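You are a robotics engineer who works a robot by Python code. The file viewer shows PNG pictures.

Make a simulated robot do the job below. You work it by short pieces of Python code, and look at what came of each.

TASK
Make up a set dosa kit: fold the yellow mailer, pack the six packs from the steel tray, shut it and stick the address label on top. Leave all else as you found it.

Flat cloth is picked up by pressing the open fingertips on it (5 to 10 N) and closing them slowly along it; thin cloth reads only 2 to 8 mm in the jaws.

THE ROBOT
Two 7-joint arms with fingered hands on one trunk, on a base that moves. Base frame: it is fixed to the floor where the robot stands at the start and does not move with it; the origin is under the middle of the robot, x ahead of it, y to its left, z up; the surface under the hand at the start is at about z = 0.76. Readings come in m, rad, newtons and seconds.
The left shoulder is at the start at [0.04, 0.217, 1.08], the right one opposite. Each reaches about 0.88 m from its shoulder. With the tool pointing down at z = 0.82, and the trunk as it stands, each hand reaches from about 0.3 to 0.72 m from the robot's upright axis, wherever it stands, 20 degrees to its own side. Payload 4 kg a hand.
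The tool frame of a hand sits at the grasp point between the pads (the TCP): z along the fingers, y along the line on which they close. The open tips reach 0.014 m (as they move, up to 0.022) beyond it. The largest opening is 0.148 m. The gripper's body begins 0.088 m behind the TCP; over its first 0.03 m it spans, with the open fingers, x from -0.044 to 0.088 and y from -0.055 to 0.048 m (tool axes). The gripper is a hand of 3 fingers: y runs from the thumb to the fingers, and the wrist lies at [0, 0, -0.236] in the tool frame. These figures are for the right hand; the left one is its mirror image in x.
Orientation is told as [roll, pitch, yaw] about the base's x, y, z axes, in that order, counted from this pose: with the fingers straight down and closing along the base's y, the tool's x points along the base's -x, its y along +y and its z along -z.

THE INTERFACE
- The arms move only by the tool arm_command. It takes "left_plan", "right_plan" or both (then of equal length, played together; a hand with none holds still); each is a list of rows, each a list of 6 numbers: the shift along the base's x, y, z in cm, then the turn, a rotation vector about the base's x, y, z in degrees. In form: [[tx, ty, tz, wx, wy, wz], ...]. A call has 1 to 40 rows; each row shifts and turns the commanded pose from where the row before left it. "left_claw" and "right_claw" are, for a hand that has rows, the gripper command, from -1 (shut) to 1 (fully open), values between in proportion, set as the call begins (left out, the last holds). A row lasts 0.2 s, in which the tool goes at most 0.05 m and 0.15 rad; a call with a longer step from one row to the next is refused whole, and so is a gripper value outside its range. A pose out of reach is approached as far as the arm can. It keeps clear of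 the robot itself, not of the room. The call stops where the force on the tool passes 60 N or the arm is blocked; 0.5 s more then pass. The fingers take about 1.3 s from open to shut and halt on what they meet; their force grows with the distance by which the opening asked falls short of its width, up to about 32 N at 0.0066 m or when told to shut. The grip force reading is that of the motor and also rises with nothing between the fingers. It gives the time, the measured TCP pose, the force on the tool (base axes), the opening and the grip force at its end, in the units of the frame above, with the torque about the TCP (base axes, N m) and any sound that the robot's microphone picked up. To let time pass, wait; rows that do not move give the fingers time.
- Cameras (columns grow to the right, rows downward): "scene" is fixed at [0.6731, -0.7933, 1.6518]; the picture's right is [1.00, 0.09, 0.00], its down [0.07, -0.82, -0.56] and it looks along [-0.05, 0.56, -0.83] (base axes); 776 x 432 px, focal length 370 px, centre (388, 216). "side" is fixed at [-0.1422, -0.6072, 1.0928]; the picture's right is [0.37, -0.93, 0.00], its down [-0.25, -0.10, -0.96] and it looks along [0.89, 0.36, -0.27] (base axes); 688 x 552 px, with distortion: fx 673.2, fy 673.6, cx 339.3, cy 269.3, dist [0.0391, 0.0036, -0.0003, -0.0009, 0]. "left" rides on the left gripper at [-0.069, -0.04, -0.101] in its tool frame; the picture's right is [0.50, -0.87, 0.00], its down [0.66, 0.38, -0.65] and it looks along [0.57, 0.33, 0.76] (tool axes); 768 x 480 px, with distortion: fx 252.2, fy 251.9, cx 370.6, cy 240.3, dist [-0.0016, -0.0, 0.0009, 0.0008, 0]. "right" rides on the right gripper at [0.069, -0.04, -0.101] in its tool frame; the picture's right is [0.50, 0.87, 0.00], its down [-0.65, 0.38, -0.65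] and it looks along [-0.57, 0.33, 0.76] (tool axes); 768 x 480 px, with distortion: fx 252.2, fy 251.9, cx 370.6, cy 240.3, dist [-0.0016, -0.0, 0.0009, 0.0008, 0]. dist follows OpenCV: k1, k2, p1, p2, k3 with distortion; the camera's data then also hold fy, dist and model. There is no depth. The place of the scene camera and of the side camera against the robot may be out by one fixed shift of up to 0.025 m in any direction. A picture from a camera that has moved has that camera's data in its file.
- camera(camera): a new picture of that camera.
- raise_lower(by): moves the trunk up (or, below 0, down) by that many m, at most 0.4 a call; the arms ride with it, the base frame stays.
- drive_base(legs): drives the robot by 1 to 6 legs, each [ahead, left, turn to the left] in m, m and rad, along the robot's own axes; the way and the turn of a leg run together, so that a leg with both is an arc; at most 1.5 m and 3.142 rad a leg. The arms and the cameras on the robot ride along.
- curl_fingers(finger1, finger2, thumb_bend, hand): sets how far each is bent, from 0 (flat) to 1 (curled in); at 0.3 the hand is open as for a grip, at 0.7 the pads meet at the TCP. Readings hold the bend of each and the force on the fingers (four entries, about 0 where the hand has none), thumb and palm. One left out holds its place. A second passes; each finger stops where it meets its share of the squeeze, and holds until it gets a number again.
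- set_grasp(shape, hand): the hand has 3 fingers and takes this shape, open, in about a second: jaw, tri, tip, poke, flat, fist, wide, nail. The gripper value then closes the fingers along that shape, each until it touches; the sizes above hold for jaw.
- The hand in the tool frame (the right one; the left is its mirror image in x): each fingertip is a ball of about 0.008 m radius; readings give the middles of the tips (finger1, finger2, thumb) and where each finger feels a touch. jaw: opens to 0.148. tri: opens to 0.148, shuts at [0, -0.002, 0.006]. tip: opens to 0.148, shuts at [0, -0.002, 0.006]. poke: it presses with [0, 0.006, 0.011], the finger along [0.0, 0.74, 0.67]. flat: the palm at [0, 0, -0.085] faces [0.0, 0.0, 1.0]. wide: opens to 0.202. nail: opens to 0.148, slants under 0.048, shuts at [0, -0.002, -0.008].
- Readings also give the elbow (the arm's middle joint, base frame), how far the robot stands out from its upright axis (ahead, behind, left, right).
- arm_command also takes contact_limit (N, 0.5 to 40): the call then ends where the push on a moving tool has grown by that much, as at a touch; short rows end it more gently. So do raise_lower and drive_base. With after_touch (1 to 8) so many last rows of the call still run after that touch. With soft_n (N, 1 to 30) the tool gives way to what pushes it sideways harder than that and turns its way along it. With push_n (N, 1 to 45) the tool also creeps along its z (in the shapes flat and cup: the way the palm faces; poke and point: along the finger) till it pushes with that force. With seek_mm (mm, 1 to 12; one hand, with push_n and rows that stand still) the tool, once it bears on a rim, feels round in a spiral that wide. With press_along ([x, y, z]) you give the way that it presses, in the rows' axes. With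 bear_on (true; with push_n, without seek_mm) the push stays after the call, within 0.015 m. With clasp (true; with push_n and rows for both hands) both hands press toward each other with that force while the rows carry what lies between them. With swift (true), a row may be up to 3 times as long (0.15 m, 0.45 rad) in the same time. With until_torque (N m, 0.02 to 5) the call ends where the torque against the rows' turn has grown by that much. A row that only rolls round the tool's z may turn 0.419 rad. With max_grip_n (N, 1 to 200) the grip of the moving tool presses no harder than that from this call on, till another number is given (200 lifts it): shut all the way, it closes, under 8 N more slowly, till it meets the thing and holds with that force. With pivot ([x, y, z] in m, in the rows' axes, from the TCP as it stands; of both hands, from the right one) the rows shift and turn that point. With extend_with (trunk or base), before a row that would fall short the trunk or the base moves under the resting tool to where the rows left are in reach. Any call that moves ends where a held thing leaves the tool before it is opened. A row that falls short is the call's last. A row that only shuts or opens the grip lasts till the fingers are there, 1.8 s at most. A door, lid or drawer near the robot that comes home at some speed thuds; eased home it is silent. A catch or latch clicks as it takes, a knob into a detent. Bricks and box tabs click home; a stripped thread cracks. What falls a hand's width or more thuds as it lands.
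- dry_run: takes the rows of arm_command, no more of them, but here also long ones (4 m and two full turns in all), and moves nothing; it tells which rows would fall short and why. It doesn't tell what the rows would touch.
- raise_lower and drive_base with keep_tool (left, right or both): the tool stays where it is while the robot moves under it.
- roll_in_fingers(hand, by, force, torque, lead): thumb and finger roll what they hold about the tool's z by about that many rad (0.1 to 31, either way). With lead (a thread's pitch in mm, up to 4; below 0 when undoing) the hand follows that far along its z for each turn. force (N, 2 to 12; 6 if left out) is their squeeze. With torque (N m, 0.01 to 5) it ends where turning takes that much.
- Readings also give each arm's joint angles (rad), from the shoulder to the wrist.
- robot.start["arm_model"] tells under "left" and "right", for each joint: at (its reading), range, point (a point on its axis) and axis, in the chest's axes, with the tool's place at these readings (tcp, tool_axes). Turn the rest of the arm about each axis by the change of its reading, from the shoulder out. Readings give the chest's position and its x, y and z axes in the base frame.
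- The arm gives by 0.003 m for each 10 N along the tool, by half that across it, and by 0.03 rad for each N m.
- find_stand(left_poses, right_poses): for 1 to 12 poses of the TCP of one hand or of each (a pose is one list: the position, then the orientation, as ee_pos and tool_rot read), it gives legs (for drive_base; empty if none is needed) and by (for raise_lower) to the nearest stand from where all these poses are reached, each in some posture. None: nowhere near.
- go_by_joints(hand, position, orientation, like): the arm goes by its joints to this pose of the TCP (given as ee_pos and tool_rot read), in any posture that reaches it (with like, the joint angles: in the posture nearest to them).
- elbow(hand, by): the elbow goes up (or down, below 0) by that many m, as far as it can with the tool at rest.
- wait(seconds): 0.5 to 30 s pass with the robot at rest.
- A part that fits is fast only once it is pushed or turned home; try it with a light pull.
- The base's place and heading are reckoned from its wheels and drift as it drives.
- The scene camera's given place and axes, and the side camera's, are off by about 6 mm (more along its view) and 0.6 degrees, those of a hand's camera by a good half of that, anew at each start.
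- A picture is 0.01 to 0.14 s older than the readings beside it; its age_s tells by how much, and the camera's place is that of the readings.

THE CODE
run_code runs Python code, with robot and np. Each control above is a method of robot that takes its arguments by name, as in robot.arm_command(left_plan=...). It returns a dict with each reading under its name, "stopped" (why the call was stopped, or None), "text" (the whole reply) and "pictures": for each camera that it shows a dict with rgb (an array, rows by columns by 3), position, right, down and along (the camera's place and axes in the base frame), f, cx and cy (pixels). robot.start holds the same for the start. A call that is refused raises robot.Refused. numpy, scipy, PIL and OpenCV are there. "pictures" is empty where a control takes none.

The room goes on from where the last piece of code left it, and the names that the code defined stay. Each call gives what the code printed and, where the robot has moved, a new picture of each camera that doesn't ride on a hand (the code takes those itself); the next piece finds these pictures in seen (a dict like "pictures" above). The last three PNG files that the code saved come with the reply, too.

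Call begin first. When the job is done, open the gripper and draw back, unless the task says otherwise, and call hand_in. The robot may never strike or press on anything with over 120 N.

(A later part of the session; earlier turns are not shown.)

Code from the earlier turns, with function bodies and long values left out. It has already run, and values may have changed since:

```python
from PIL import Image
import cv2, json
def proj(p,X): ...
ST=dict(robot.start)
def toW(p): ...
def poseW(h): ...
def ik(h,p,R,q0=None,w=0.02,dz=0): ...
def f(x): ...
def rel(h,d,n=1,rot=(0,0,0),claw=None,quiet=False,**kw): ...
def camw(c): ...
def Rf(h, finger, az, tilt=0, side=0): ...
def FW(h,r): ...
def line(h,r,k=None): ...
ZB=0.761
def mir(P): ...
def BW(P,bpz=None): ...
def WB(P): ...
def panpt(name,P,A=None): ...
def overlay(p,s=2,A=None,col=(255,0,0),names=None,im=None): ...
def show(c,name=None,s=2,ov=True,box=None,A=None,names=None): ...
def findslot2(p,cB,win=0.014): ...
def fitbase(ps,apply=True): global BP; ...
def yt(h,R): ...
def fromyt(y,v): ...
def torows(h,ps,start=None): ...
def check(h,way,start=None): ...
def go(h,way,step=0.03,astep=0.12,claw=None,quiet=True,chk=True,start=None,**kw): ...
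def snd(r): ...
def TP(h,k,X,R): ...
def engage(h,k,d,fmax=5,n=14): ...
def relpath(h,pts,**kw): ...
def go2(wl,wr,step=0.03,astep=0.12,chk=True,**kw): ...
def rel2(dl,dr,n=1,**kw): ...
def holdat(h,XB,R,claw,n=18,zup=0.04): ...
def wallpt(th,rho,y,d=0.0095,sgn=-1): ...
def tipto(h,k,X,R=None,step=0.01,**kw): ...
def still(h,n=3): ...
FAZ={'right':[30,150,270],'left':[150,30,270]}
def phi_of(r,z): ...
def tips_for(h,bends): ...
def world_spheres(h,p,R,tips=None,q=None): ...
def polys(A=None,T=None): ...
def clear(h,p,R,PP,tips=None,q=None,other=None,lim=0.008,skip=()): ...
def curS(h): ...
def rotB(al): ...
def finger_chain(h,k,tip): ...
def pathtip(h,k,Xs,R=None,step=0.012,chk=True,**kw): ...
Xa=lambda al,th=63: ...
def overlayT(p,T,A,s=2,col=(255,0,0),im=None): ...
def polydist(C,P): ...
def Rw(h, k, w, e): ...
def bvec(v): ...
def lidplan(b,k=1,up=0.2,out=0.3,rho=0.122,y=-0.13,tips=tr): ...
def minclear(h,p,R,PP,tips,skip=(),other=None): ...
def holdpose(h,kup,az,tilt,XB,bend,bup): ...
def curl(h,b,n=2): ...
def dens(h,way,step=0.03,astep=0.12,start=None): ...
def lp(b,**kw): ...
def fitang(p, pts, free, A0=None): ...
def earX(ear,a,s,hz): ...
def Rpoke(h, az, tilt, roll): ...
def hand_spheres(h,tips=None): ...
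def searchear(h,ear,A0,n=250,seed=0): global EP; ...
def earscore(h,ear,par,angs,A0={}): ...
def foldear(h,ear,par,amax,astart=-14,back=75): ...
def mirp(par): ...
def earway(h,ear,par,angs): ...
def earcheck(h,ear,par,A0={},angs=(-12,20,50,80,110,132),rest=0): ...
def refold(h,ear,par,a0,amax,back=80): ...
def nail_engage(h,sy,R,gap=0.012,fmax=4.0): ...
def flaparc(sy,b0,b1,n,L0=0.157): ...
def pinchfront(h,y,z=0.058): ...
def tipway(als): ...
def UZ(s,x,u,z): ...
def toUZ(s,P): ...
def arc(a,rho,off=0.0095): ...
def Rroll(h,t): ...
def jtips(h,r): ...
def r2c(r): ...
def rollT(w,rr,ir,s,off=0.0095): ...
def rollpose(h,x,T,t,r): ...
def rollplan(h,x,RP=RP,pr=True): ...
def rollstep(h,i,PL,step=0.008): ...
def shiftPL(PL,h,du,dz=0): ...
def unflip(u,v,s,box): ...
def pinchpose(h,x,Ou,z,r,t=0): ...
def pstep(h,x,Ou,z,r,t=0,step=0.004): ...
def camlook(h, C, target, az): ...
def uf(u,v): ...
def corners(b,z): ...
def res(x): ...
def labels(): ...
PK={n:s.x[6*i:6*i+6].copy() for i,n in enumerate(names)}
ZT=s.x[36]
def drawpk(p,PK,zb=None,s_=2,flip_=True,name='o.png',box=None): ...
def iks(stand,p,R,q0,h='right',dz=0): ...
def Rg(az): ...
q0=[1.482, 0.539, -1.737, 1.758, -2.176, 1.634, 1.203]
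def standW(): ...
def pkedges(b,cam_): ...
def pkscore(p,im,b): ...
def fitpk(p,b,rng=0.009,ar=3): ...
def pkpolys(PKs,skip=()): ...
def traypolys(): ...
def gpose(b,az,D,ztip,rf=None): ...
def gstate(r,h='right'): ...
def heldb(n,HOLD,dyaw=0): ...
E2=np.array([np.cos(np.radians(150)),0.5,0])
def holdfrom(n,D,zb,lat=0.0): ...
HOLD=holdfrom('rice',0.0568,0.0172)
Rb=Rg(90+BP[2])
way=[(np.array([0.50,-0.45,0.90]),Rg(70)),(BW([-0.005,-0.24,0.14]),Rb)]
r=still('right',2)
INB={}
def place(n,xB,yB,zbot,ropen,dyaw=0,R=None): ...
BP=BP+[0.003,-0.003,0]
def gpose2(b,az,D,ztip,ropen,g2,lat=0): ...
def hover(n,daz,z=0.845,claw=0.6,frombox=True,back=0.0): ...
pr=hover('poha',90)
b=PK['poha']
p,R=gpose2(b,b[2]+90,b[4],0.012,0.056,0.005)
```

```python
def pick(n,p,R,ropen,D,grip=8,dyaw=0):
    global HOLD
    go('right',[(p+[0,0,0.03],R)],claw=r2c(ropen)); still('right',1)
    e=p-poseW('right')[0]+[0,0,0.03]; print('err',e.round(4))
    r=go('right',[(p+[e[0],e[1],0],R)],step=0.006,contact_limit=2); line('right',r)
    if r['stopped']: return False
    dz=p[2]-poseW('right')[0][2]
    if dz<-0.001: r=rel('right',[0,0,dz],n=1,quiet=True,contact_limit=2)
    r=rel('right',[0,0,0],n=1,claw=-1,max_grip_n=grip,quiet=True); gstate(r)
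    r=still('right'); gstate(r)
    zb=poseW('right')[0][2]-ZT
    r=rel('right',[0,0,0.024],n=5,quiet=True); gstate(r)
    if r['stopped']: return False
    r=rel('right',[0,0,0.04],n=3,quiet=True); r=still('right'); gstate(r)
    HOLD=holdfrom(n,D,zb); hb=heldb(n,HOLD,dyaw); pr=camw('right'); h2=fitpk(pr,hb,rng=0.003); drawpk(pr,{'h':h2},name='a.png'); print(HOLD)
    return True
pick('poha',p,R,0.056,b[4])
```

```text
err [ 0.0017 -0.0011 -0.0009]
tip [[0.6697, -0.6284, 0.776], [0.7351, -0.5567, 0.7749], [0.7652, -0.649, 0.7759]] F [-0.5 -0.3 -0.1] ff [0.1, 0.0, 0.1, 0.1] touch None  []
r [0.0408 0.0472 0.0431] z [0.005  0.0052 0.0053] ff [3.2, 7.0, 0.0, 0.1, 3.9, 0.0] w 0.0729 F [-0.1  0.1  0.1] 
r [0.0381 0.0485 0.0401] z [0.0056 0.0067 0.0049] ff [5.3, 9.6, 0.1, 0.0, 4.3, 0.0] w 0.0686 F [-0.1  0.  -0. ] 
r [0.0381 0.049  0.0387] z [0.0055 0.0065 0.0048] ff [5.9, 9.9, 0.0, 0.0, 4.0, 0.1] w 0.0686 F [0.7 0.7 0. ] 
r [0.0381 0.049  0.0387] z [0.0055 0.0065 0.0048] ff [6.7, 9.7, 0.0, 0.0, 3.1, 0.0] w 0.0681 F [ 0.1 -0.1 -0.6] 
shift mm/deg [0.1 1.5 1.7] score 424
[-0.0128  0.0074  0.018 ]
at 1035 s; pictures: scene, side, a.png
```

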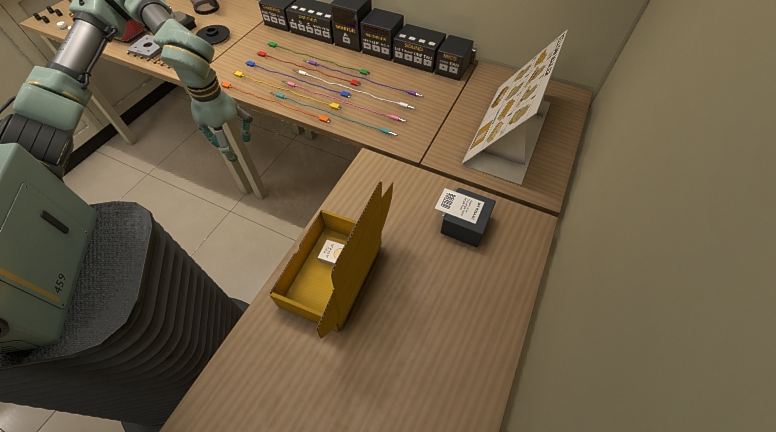

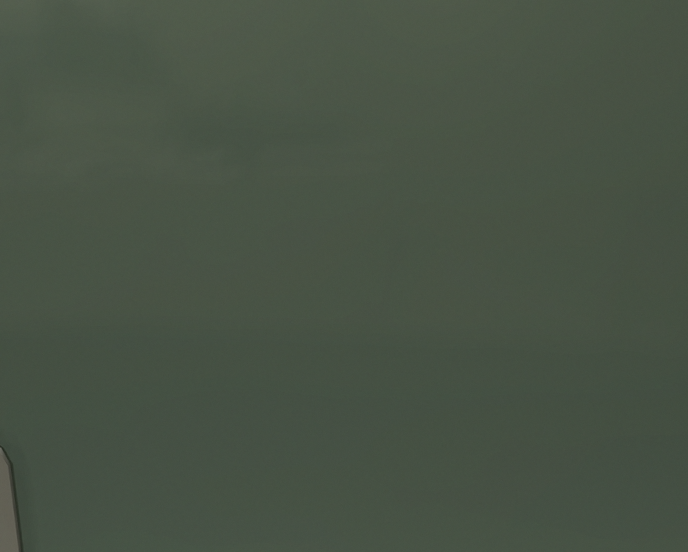

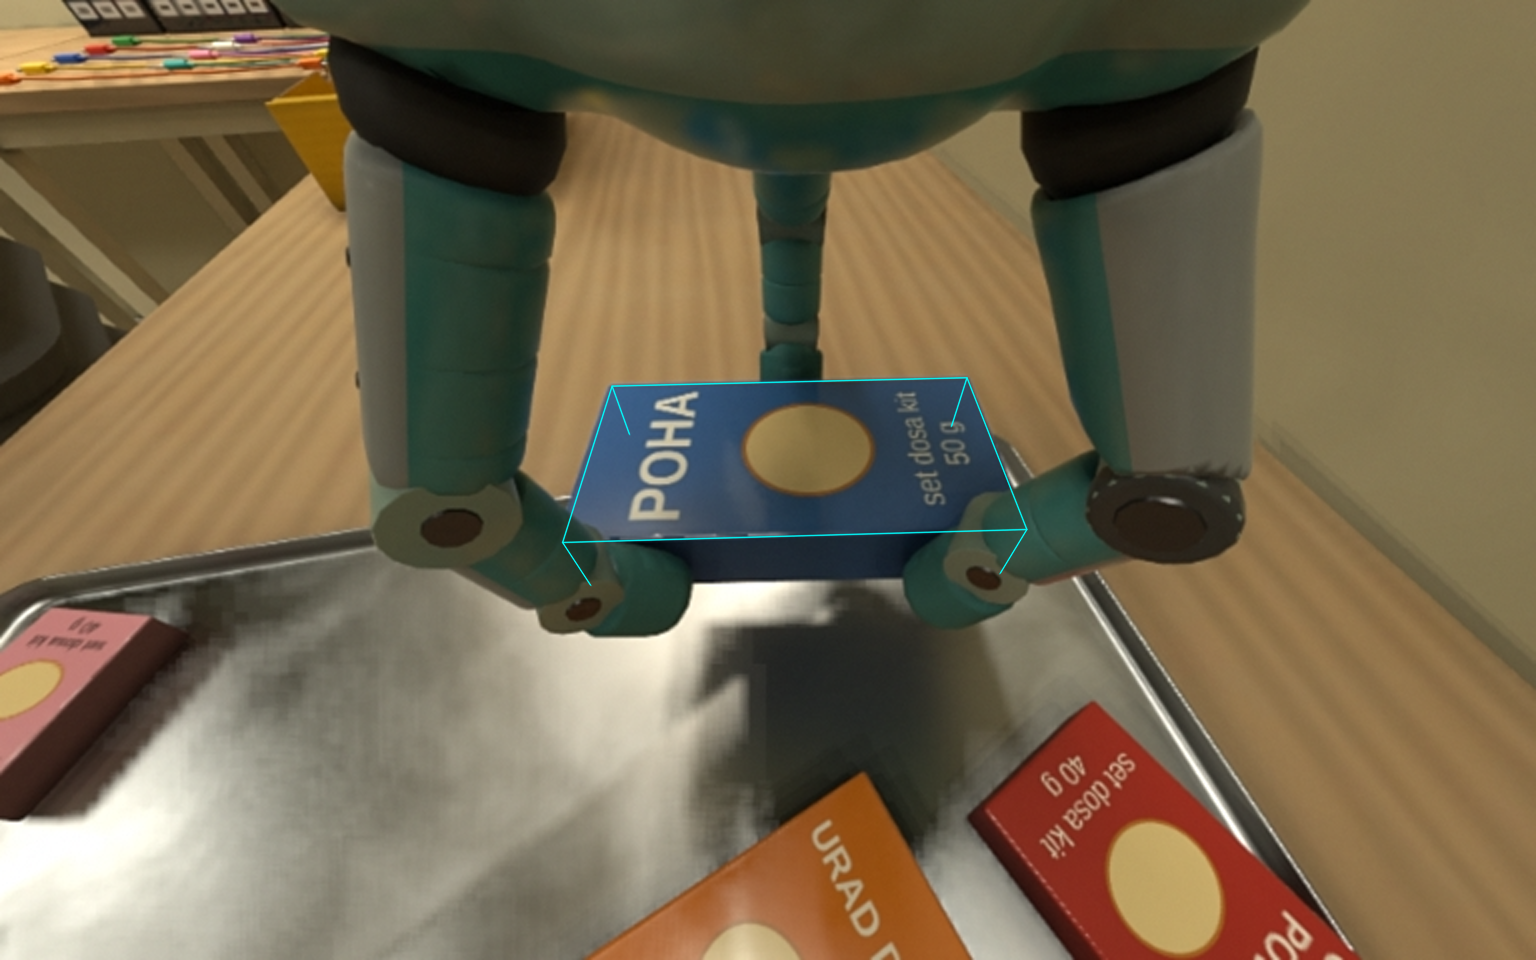

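```python
def placecheck(xB,yB,zbot,ropen,dyaw=0):
    R=Rg(90+BP[2]+dyaw); c=BW([xB,yB,0]); c[2]=zbot; p=c-R@HOLD; q,e1,_=ik('right',p,R,q0)
    PP={k:v for k,v in polys().items() if k!='base'}
    s_=clear('right',p,R,{**PP,**pkpolys(INB)},tips=jtips('right',ropen),q=q,lim=0.015,skip=[('f%d%s'%(i,s),'table') for i in range(3) for s in('tip','dist','mid')]); print(round(e1,4),s_); return s_
def tobox():
    p,R=poseW('right'); r=go('right',[(np.array([p[0],p[1],0.89]),R),(np.array([0.52,-0.42,0.90]),Rg(80)),(BW([-0.005,-0.24,0.14]),Rg(90+BP[2]))],step=0.025); gstate(r)
s_=placecheck(0.008,-0.046,0.7625,0.055,-1.5)
tobox()
pr=place('poha',0.008,-0.046,0.7625,0.055,-1.5); del PK['poha']
```

```text
0.0 f2mid/B 14
r [0.0381 0.049  0.0387] z [0.0055 0.0065 0.0048] ff [6.5, 9.6, 0.0, 0.1, 2.9, 0.0] w 0.0683 F [ 0.8 -0.5 -0.3] 
r [0.0381 0.049  0.0387] z [0.0055 0.0065 0.0048] ff [6.1, 9.7, 0.0, 0.0, 3.5, 0.0] w 0.0682 F [-0.4  0.3 -0.7] 
r [0.0381 0.049  0.0387] z [0.0055 0.0065 0.0048] ff [6.2, 9.8, 0.0, 0.0, 3.5, 0.1] w 0.068 F [-0.6  0.4 -0.6] stopped in row 9 (right hand): the force on the tool changed by as much as was asked; the commanded pose now lies on the row's line, as far along as the tool got
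dz [-0.0003  0.0019 -0.0014]
r [0.055  0.0553 0.0546] z [0.0058 0.0063 0.0049] ff [0.1, 0.0, 0.0, 0.0, 0.0, 0.1] w 0.0942 F [ 0.1 -0.2  0.2] 
r [0.055  0.0553 0.0546] z [0.0058 0.0063 0.0049] ff [0.1, 0.0, 0.0, 0.0, 0.0, 0.0] w 0.0942 F [-0.2 -0.3 -0.2] 
shift mm/deg [0.3 1.  1.1] score 559
[ 0.008  -0.0432  0.    ] -0.2
at 1052 s; pictures: scene, side, a.png
```

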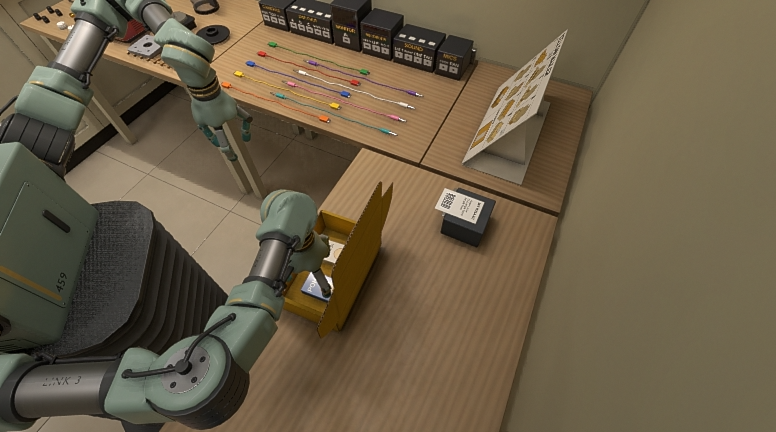

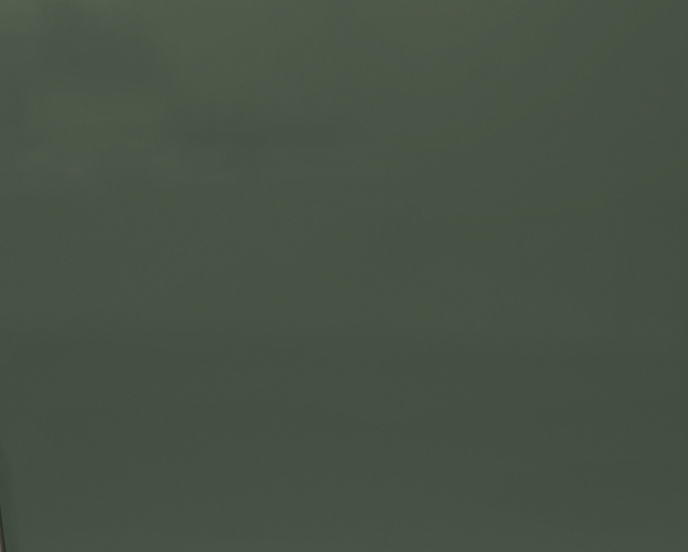

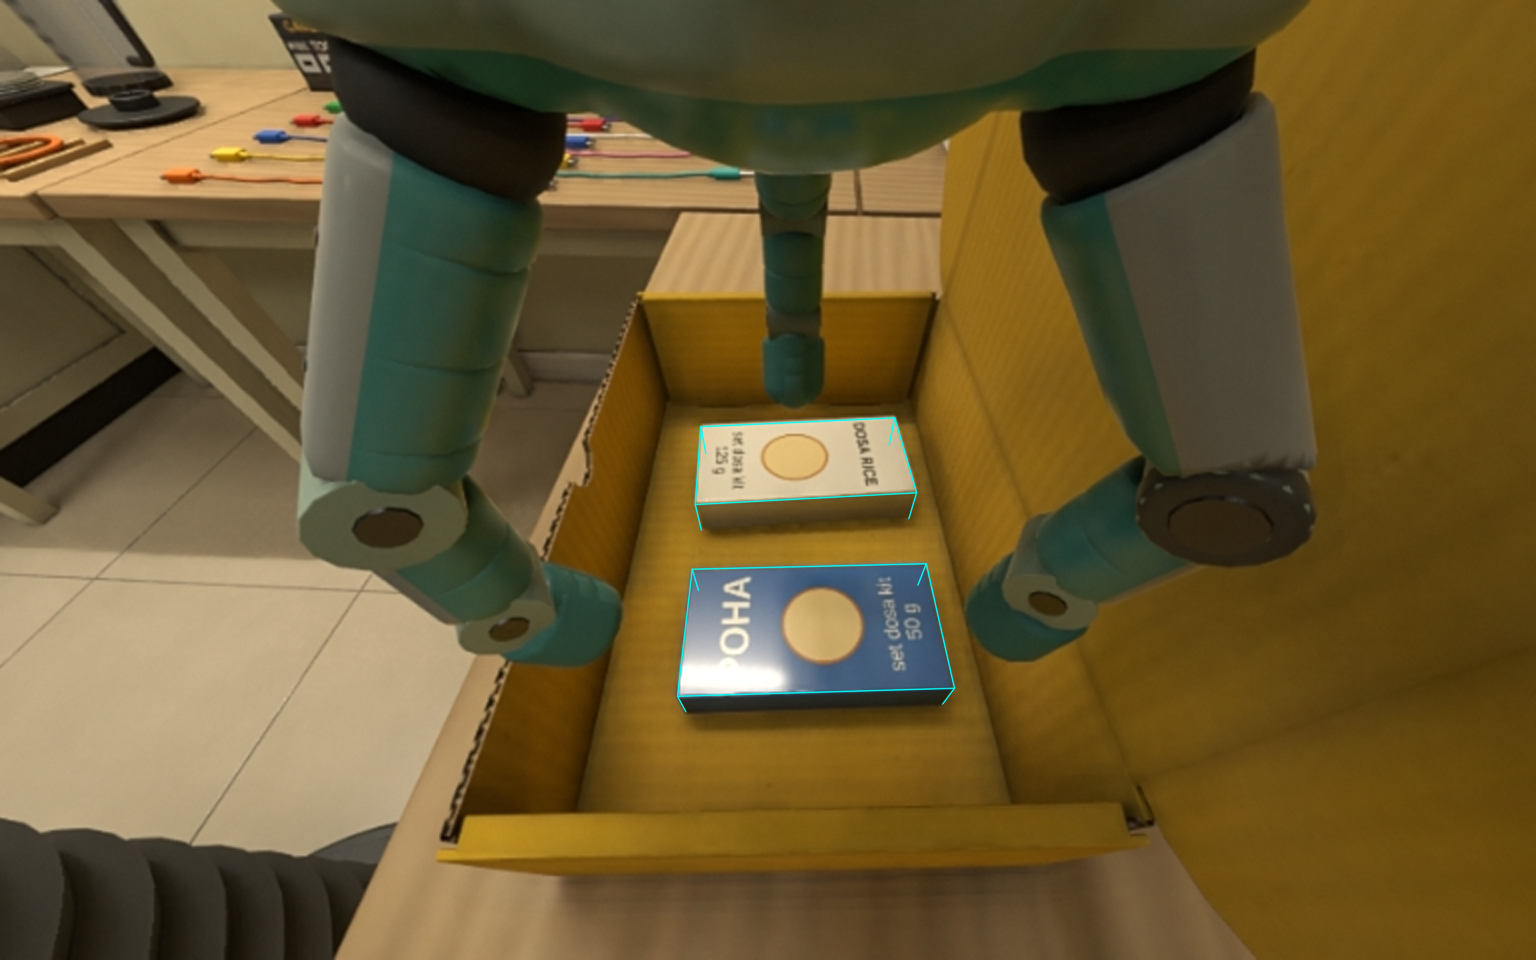

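```python
KS=2
def Rg(az): return Rf('right',KS,az)
def setk(k):
    global KS,E2
    KS=k; a=np.radians(FAZ['right'][k]); E2=np.array([np.cos(a),np.sin(a),0])
def heldb(n,HOLD,dyaw=0):
    p,R=poseW('right'); c=p+R@HOLD; e=R@E2
    return np.array([c[0],c[1],np.degrees(np.arctan2(e[1],e[0]))-90+dyaw,*PK[n][3:6],c[2]])
def holdfrom(n,D,zb,lat=0.0):
    T=np.array(ST['right_fingertips']); r2=T[KS]@E2; rf=-(T.sum(0)-T[KS])@E2/2
    return E2*(r2-rf)/2+np.cross([0,0,1.],E2)*lat+[0,0,zb]
go('right',[(BW([-0.01,-0.24,0.14]),poseW('right')[1])],step=0.04)
setk(2)
pr=hover('urad',-90,frombox=False)
b=PK['urad']; p,R=gpose2(b,b[2]-90,b[4],0.0105,0.055,0.0045)
print(clear('right',p,R,{**pkpolys(PK),**traypolys()},tips=jtips('right',0.055),skip=()))
print(clear('right',p,R,{**pkpolys(PK,skip=('urad',)),**traypolys()},tips=jtips('right',0.055),skip=()))
print(ST['right_joint angles'])
```

```text
shift mm/deg [0.2 1.  0.1] score 553
f2tip/urad_3 4, f2dist/urad_3 4, f2dist/urad_top 4, f0tip/table 5, f1tip/table 5, f2tip/table 5, f2tip/urad_top 5
f0tip/table 5, f1tip/table 5, f2tip/table 5
[1.58, 1.642, -1.758, 1.475, -2.058, 1.669, 1.216]
at 1059 s; pictures: scene, side, a.png
```

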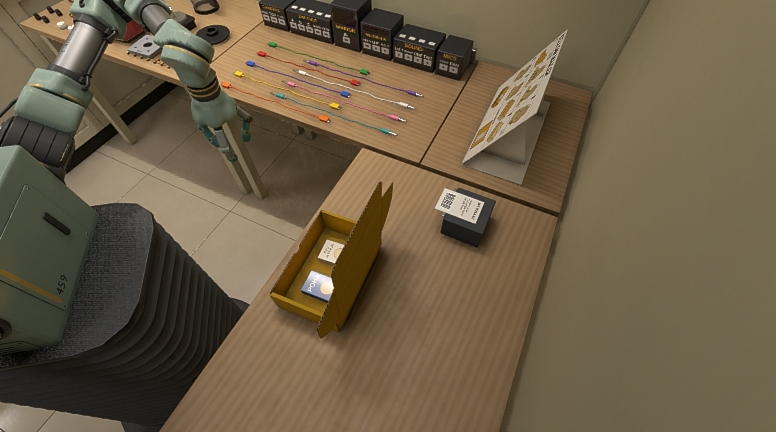

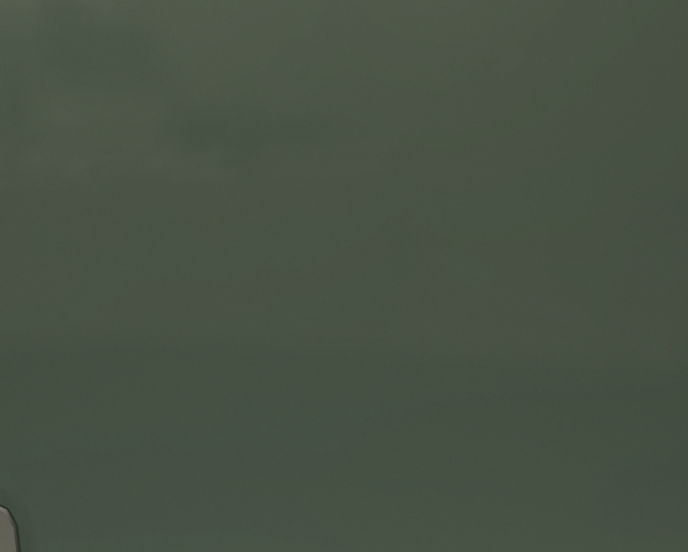

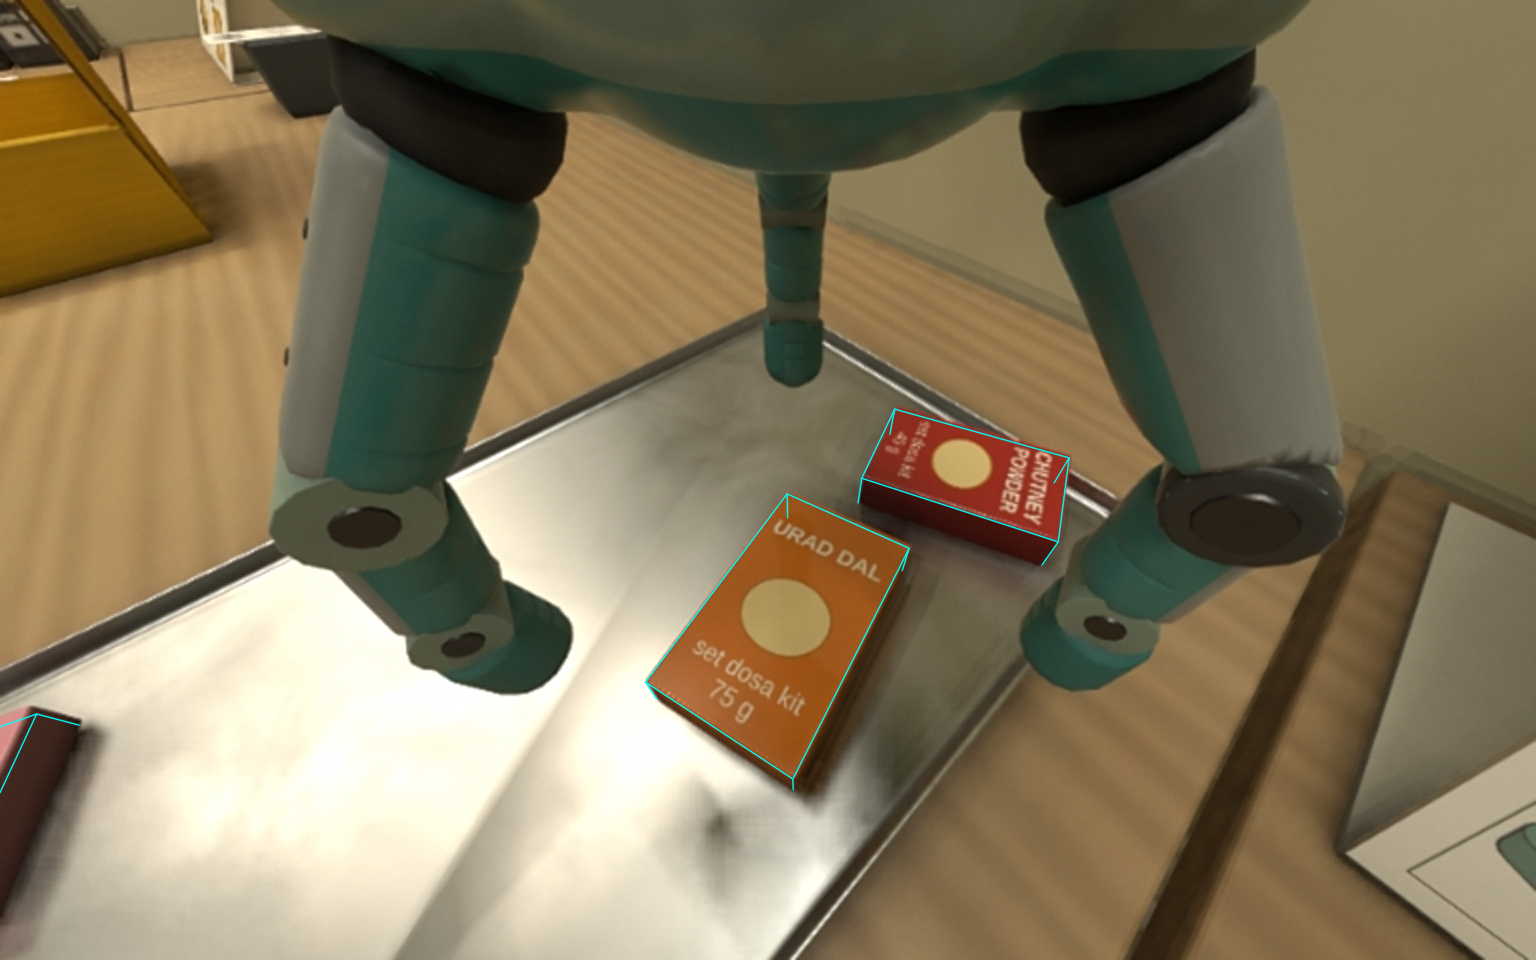

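```python
print(pick('urad',p,R,0.055,b[4]))
print(WB([*INB['rice'][:2],ZB]),INB['rice'][2]-BP[2])
s_=placecheck(0.010,0.050,0.7625+0.0231,0.054,dyaw=182)
```

```text
err [-0.0006 -0.0016 -0.0011]
tip [[0.6399, -0.6784, 0.7729], [0.7308, -0.6501, 0.7722], [0.7089, -0.7426, 0.7726]] F [-0.4  0.5  0.6] ff [0.0, 0.1, 0.0, 0.0] touch None  []
r [0.0438 0.041  0.0468] z [0.0057 0.0058 0.0061] ff [0.4, 1.2, 0.1, 0.0, 1.6, 0.0] w 0.0735 F [-0.1 -0.   0.2] 
r [0.0357 0.0357 0.0468] z [0.0047 0.0057 0.0061] ff [4.4, 5.9, 0.0, 0.0, 10.3, 0.0] w 0.0682 F [-0.1  0.1 -0. ] 
r [0.0354 0.0341 0.0481] z [0.0053 0.0049 0.0055] ff [4.8, 6.3, 0.0, 0.1, 11.1, 0.0] w 0.0684 F [ 0.   1.1 -0.2] 
r [0.0354 0.0341 0.0481] z [0.0053 0.0049 0.0055] ff [4.9, 6.3, 0.0, 0.0, 11.1, 0.0] w 0.0684 F [-0.4 -0.2 -0.7] 
shift mm/deg [-3.  -1.5  0.1] score 398
[-0.     -0.0152  0.0163]
True
[0.0075 0.0518 0.    ] 2.198361083051186
0.0 f1tip/rice_top 6, f1tip/rice_1 6, f0tip/rice_top 7, f0tip/rice_1 7, f2tip/rice_3 7, f2tip/rice_top 7, f1tip/rice_2 8
at 1068 s; pictures: scene, side, a.png
```

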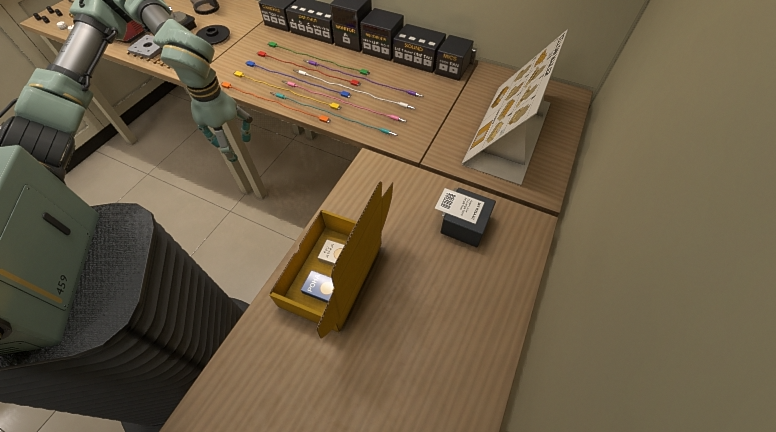

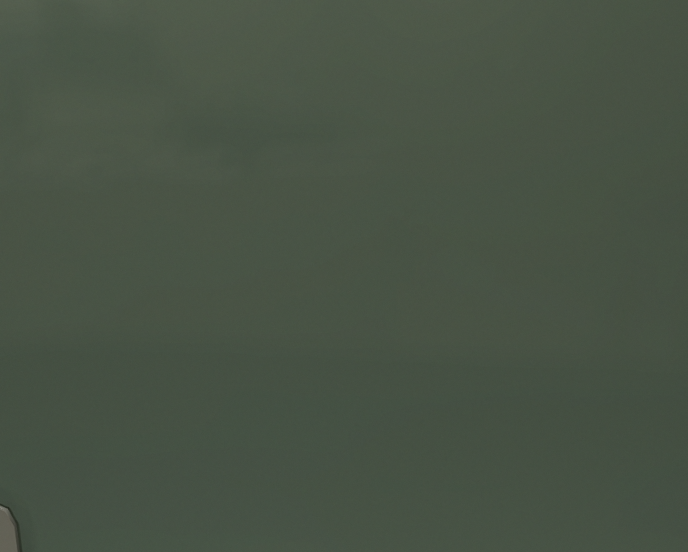

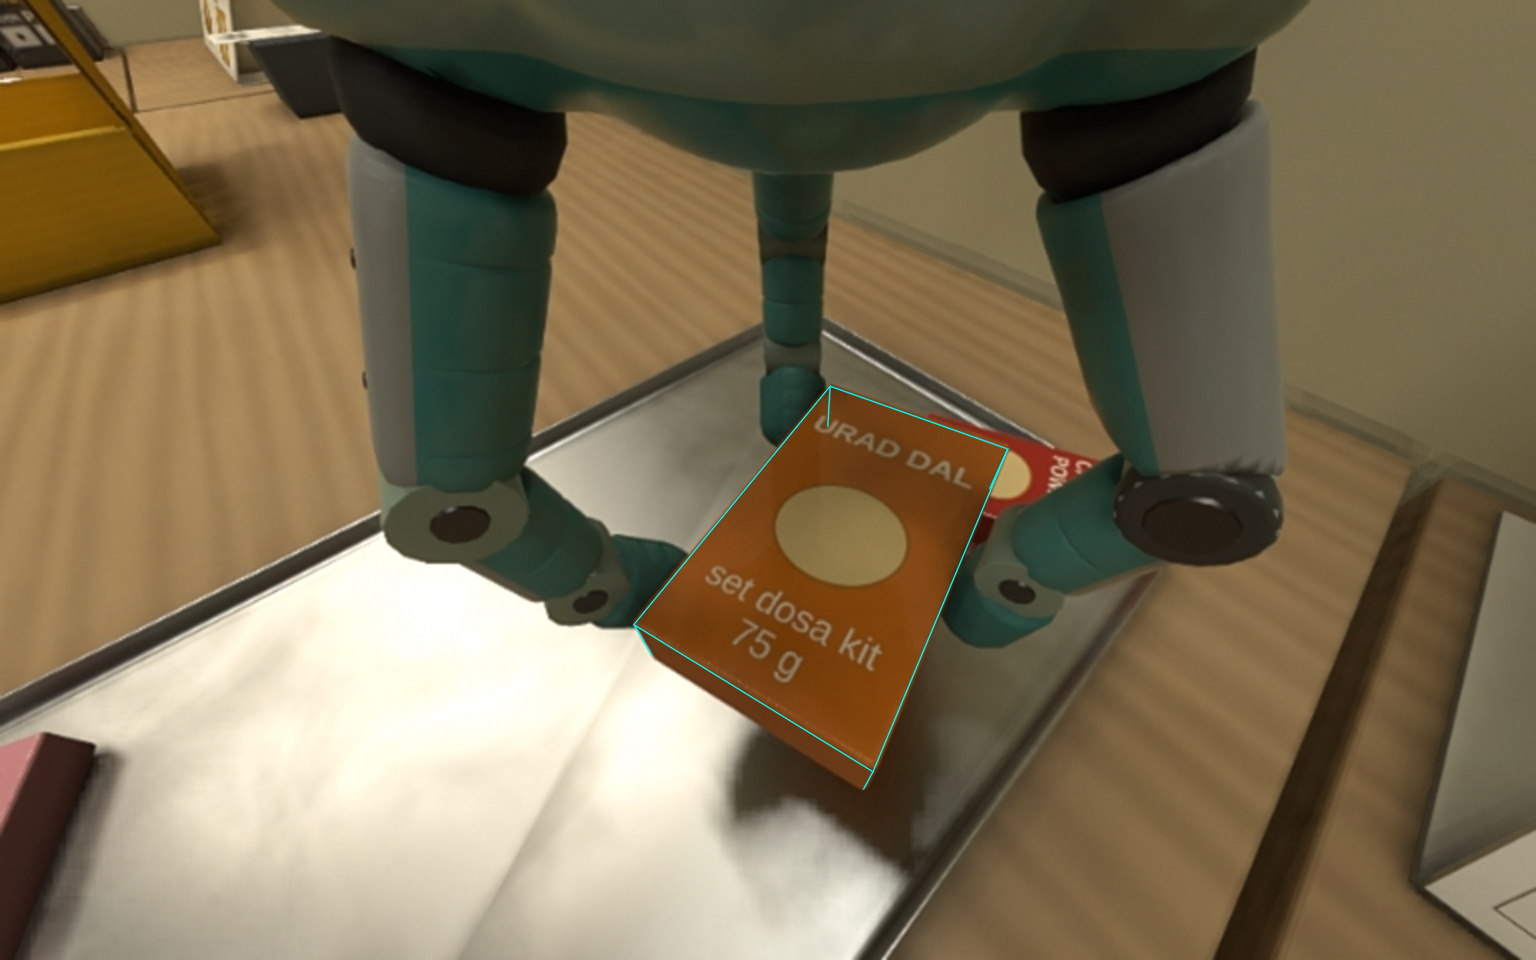

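```python
def tobox(az):
    p,R=poseW('right'); r=go('right',[(np.array([p[0],p[1],0.89]),R),(np.array([0.52,-0.42,0.90]),Rg(az)),(BW([-0.005,-0.24,0.14]),Rg(az))],step=0.025); gstate(r)
HOLD=HOLD+[0.003,0,0]
Rb=Rg(272+BP[2]); c=BW([0.010,0.050,0]); c[2]=0.7856; pp=c-Rb@HOLD
print(check('right',[(np.array([0.52,-0.42,0.90]),Rb),(BW([-0.005,-0.24,0.14]),Rb),(pp+[0,0,0.095],Rb),(pp-[0,0,0.006],Rb)]))
tobox(272+BP[2])
pr=place('urad',0.010,0.050,0.7625+0.0231,0.054,dyaw=182); del PK['urad']
```

```text
every row is in reach
r [0.0364 0.0341 0.0481] z [0.0045 0.0049 0.0055] ff [4.8, 6.3, 0.1, 0.0, 11.0, 0.0] w 0.0685 F [-0.3  0.2 -1.1] 
r [0.0364 0.0341 0.0481] z [0.0045 0.0049 0.0055] ff [4.7, 6.2, 0.1, 0.0, 10.9, 0.0] w 0.0685 F [ 0.2 -0.7 -1.6] 
r [0.0364 0.0341 0.0481] z [0.0045 0.0049 0.0055] ff [5.1, 6.2, 0.0, 0.0, 10.9, 0.1] w 0.0687 F [ 0.   0.2 -0.2] stopped in row 6 (right hand): the force on the tool changed by as much as was asked; the commanded pose now lies on the row's line, as far along as the tool got
dz [0.     0.0024 0.0005]
r [0.0535 0.0533 0.0546] z [0.0063 0.0056 0.0054] ff [0.1, 0.1, 0.1, 0.0, 0.0, 0.0] w 0.0918 F [-0.1  0.1 -0.1] 
r [0.0535 0.0533 0.0546] z [0.0063 0.0056 0.0054] ff [0.0, 0.0, 0.0, 0.0, 0.0, 0.0] w 0.0918 F [-0.  -0.2 -0.5] 
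shift mm/deg [ 0.2 -0.3  0.6] score 438
[0.0104 0.0521 0.    ] -177.3
at 1086 s; pictures: scene, side, a.png
```

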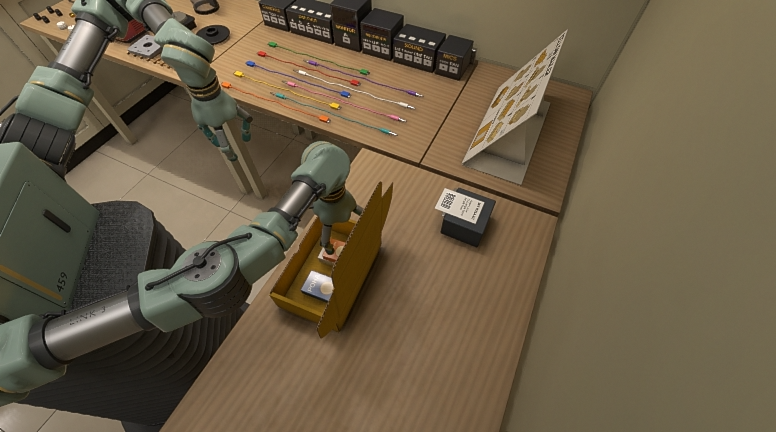

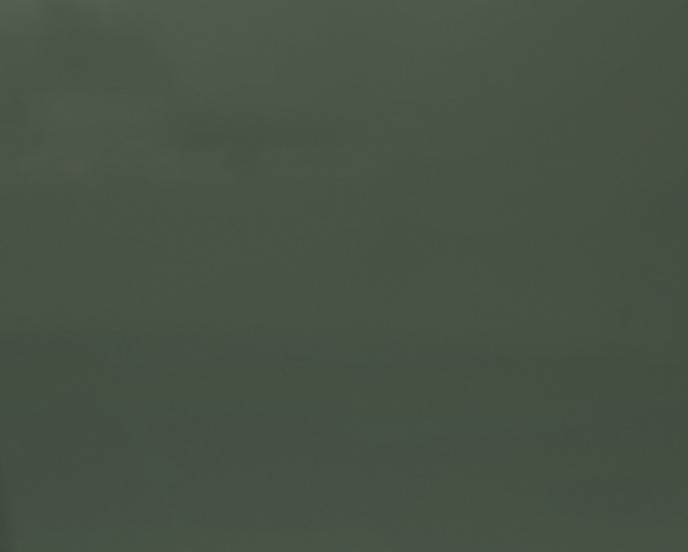

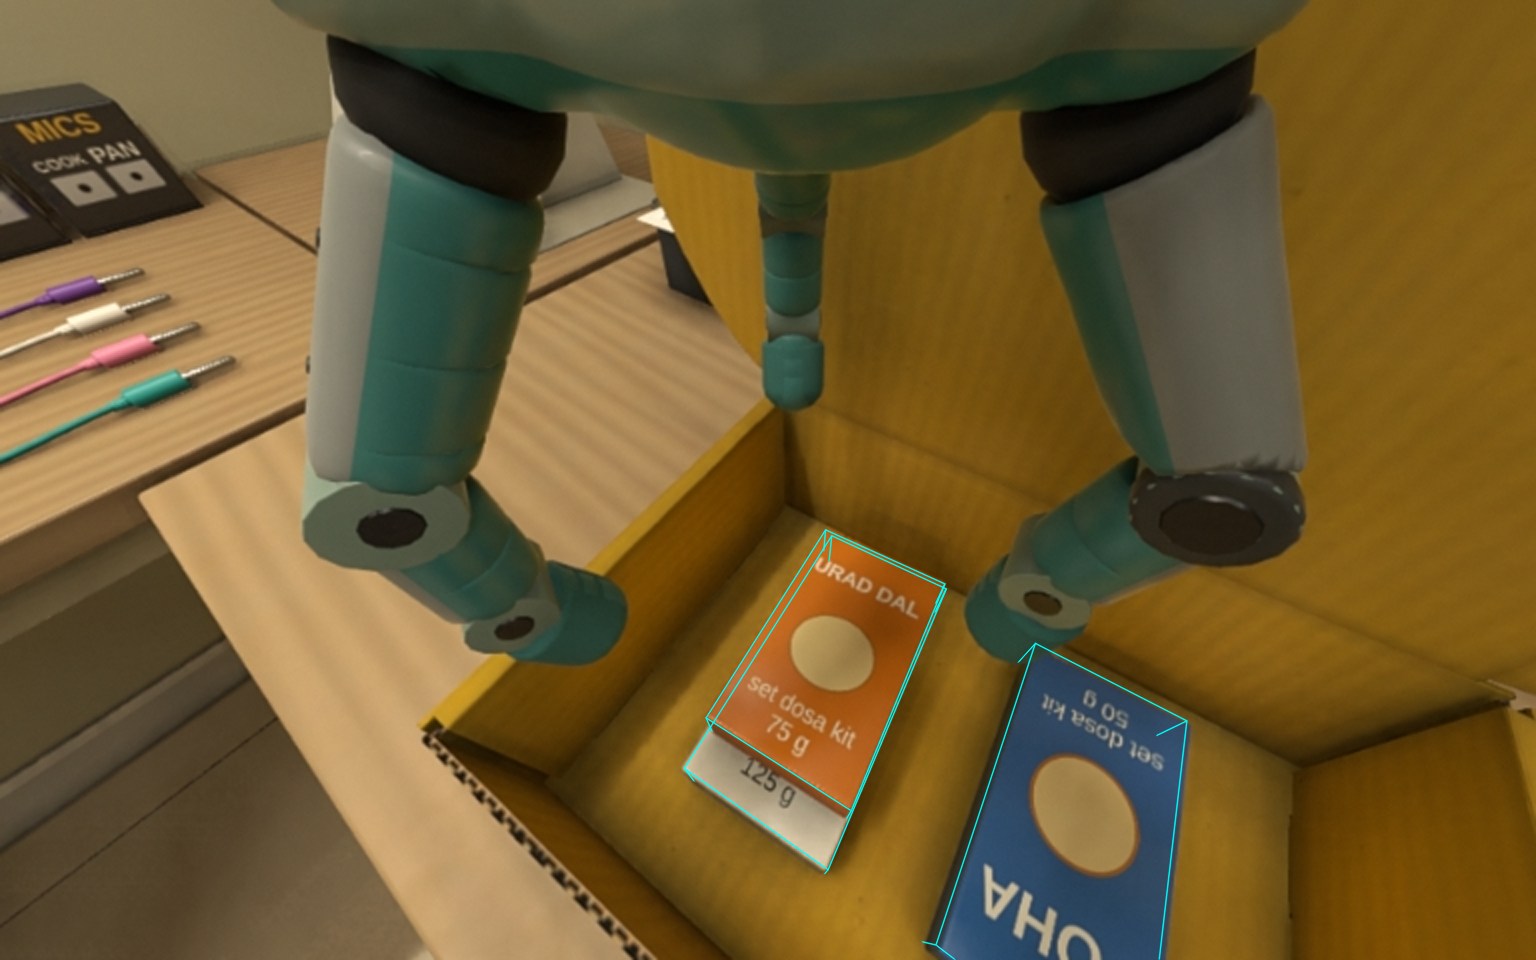

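```python
go('right',[(BW([-0.01,-0.24,0.14]),poseW('right')[1])],step=0.04)
setk(1)
pr=hover('chut',90,frombox=False,back=-0.01)
b=PK['chut']; print(b)
def drawpoly(p,PP,name,s_=2,box=None,im=None):
    im=cv2.resize(p['rgb'],None,fx=s_,fy=s_,interpolation=cv2.INTER_CUBIC)
    for n,P in PP.items():
        for a,c in zip(P,np.roll(P,1,0)):
            X=a+(c-a)*np.linspace(0,1,12)[:,None]; X=X[(X-p['position'])@p['along']>0.03]
            if len(X)<2: continue
            uv=(proj(p,X)+.5)*s_-.5
            if np.abs(uv).max()<8000: cv2.polylines(im,[np.round(uv*8).astype(np.int32)],False,(0,255,255),1,cv2.LINE_AA,3)
    if p['name'] in('left','right'): im=im[::-1,::-1]
    if box: im=im[box[1]:box[3],box[0]:box[2]]
    Image.fromarray(np.ascontiguousarray(im)).save(name)
drawpoly(pr,traypolys(),'b.png',s_=4,box=(900,800,2400,1800))
for zt in (0.0105,0.014,0.017,0.019):
    p,R=gpose2(b,b[2]+90,b[4],zt,0.052,0.003); print(zt,clear('right',p,R,traypolys(),tips=jtips('right',0.052)))
```

```text
shift mm/deg [-1.1  0.2 -0.4] score 472
[  0.7966  -0.706  -67.5299   0.0805   0.0489   0.0175]
0.0105 f2tip/rim3 -9, f2tip/slope3 -7, f1tip/slope2 -6, f1tip/rim2 -5, f2dist/rim3 -5, f1dist/rim2 -5, f1dist/slope2 -5
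0.014 f2tip/rim3 -6, f2tip/slope3 -5, f1tip/rim2 -4, f1tip/slope2 -4, f2dist/rim3 -1, f1dist/rim2 -1, f1dist/slope2 -1
0.017 f2tip/rim3 -3, f2tip/slope3 -2, f1tip/rim2 -2, f1tip/slope2 -2, f2dist/rim3 2, f1dist/rim2 2, f1dist/slope2 2
0.019 f2tip/rim3 -1, f2tip/slope3 -1, f1tip/rim2 0, f1tip/slope2 0, f2dist/rim3 4, f1dist/rim2 4, f1dist/slope2 4
at 1095 s; pictures: scene, side, a.png, b.png
```

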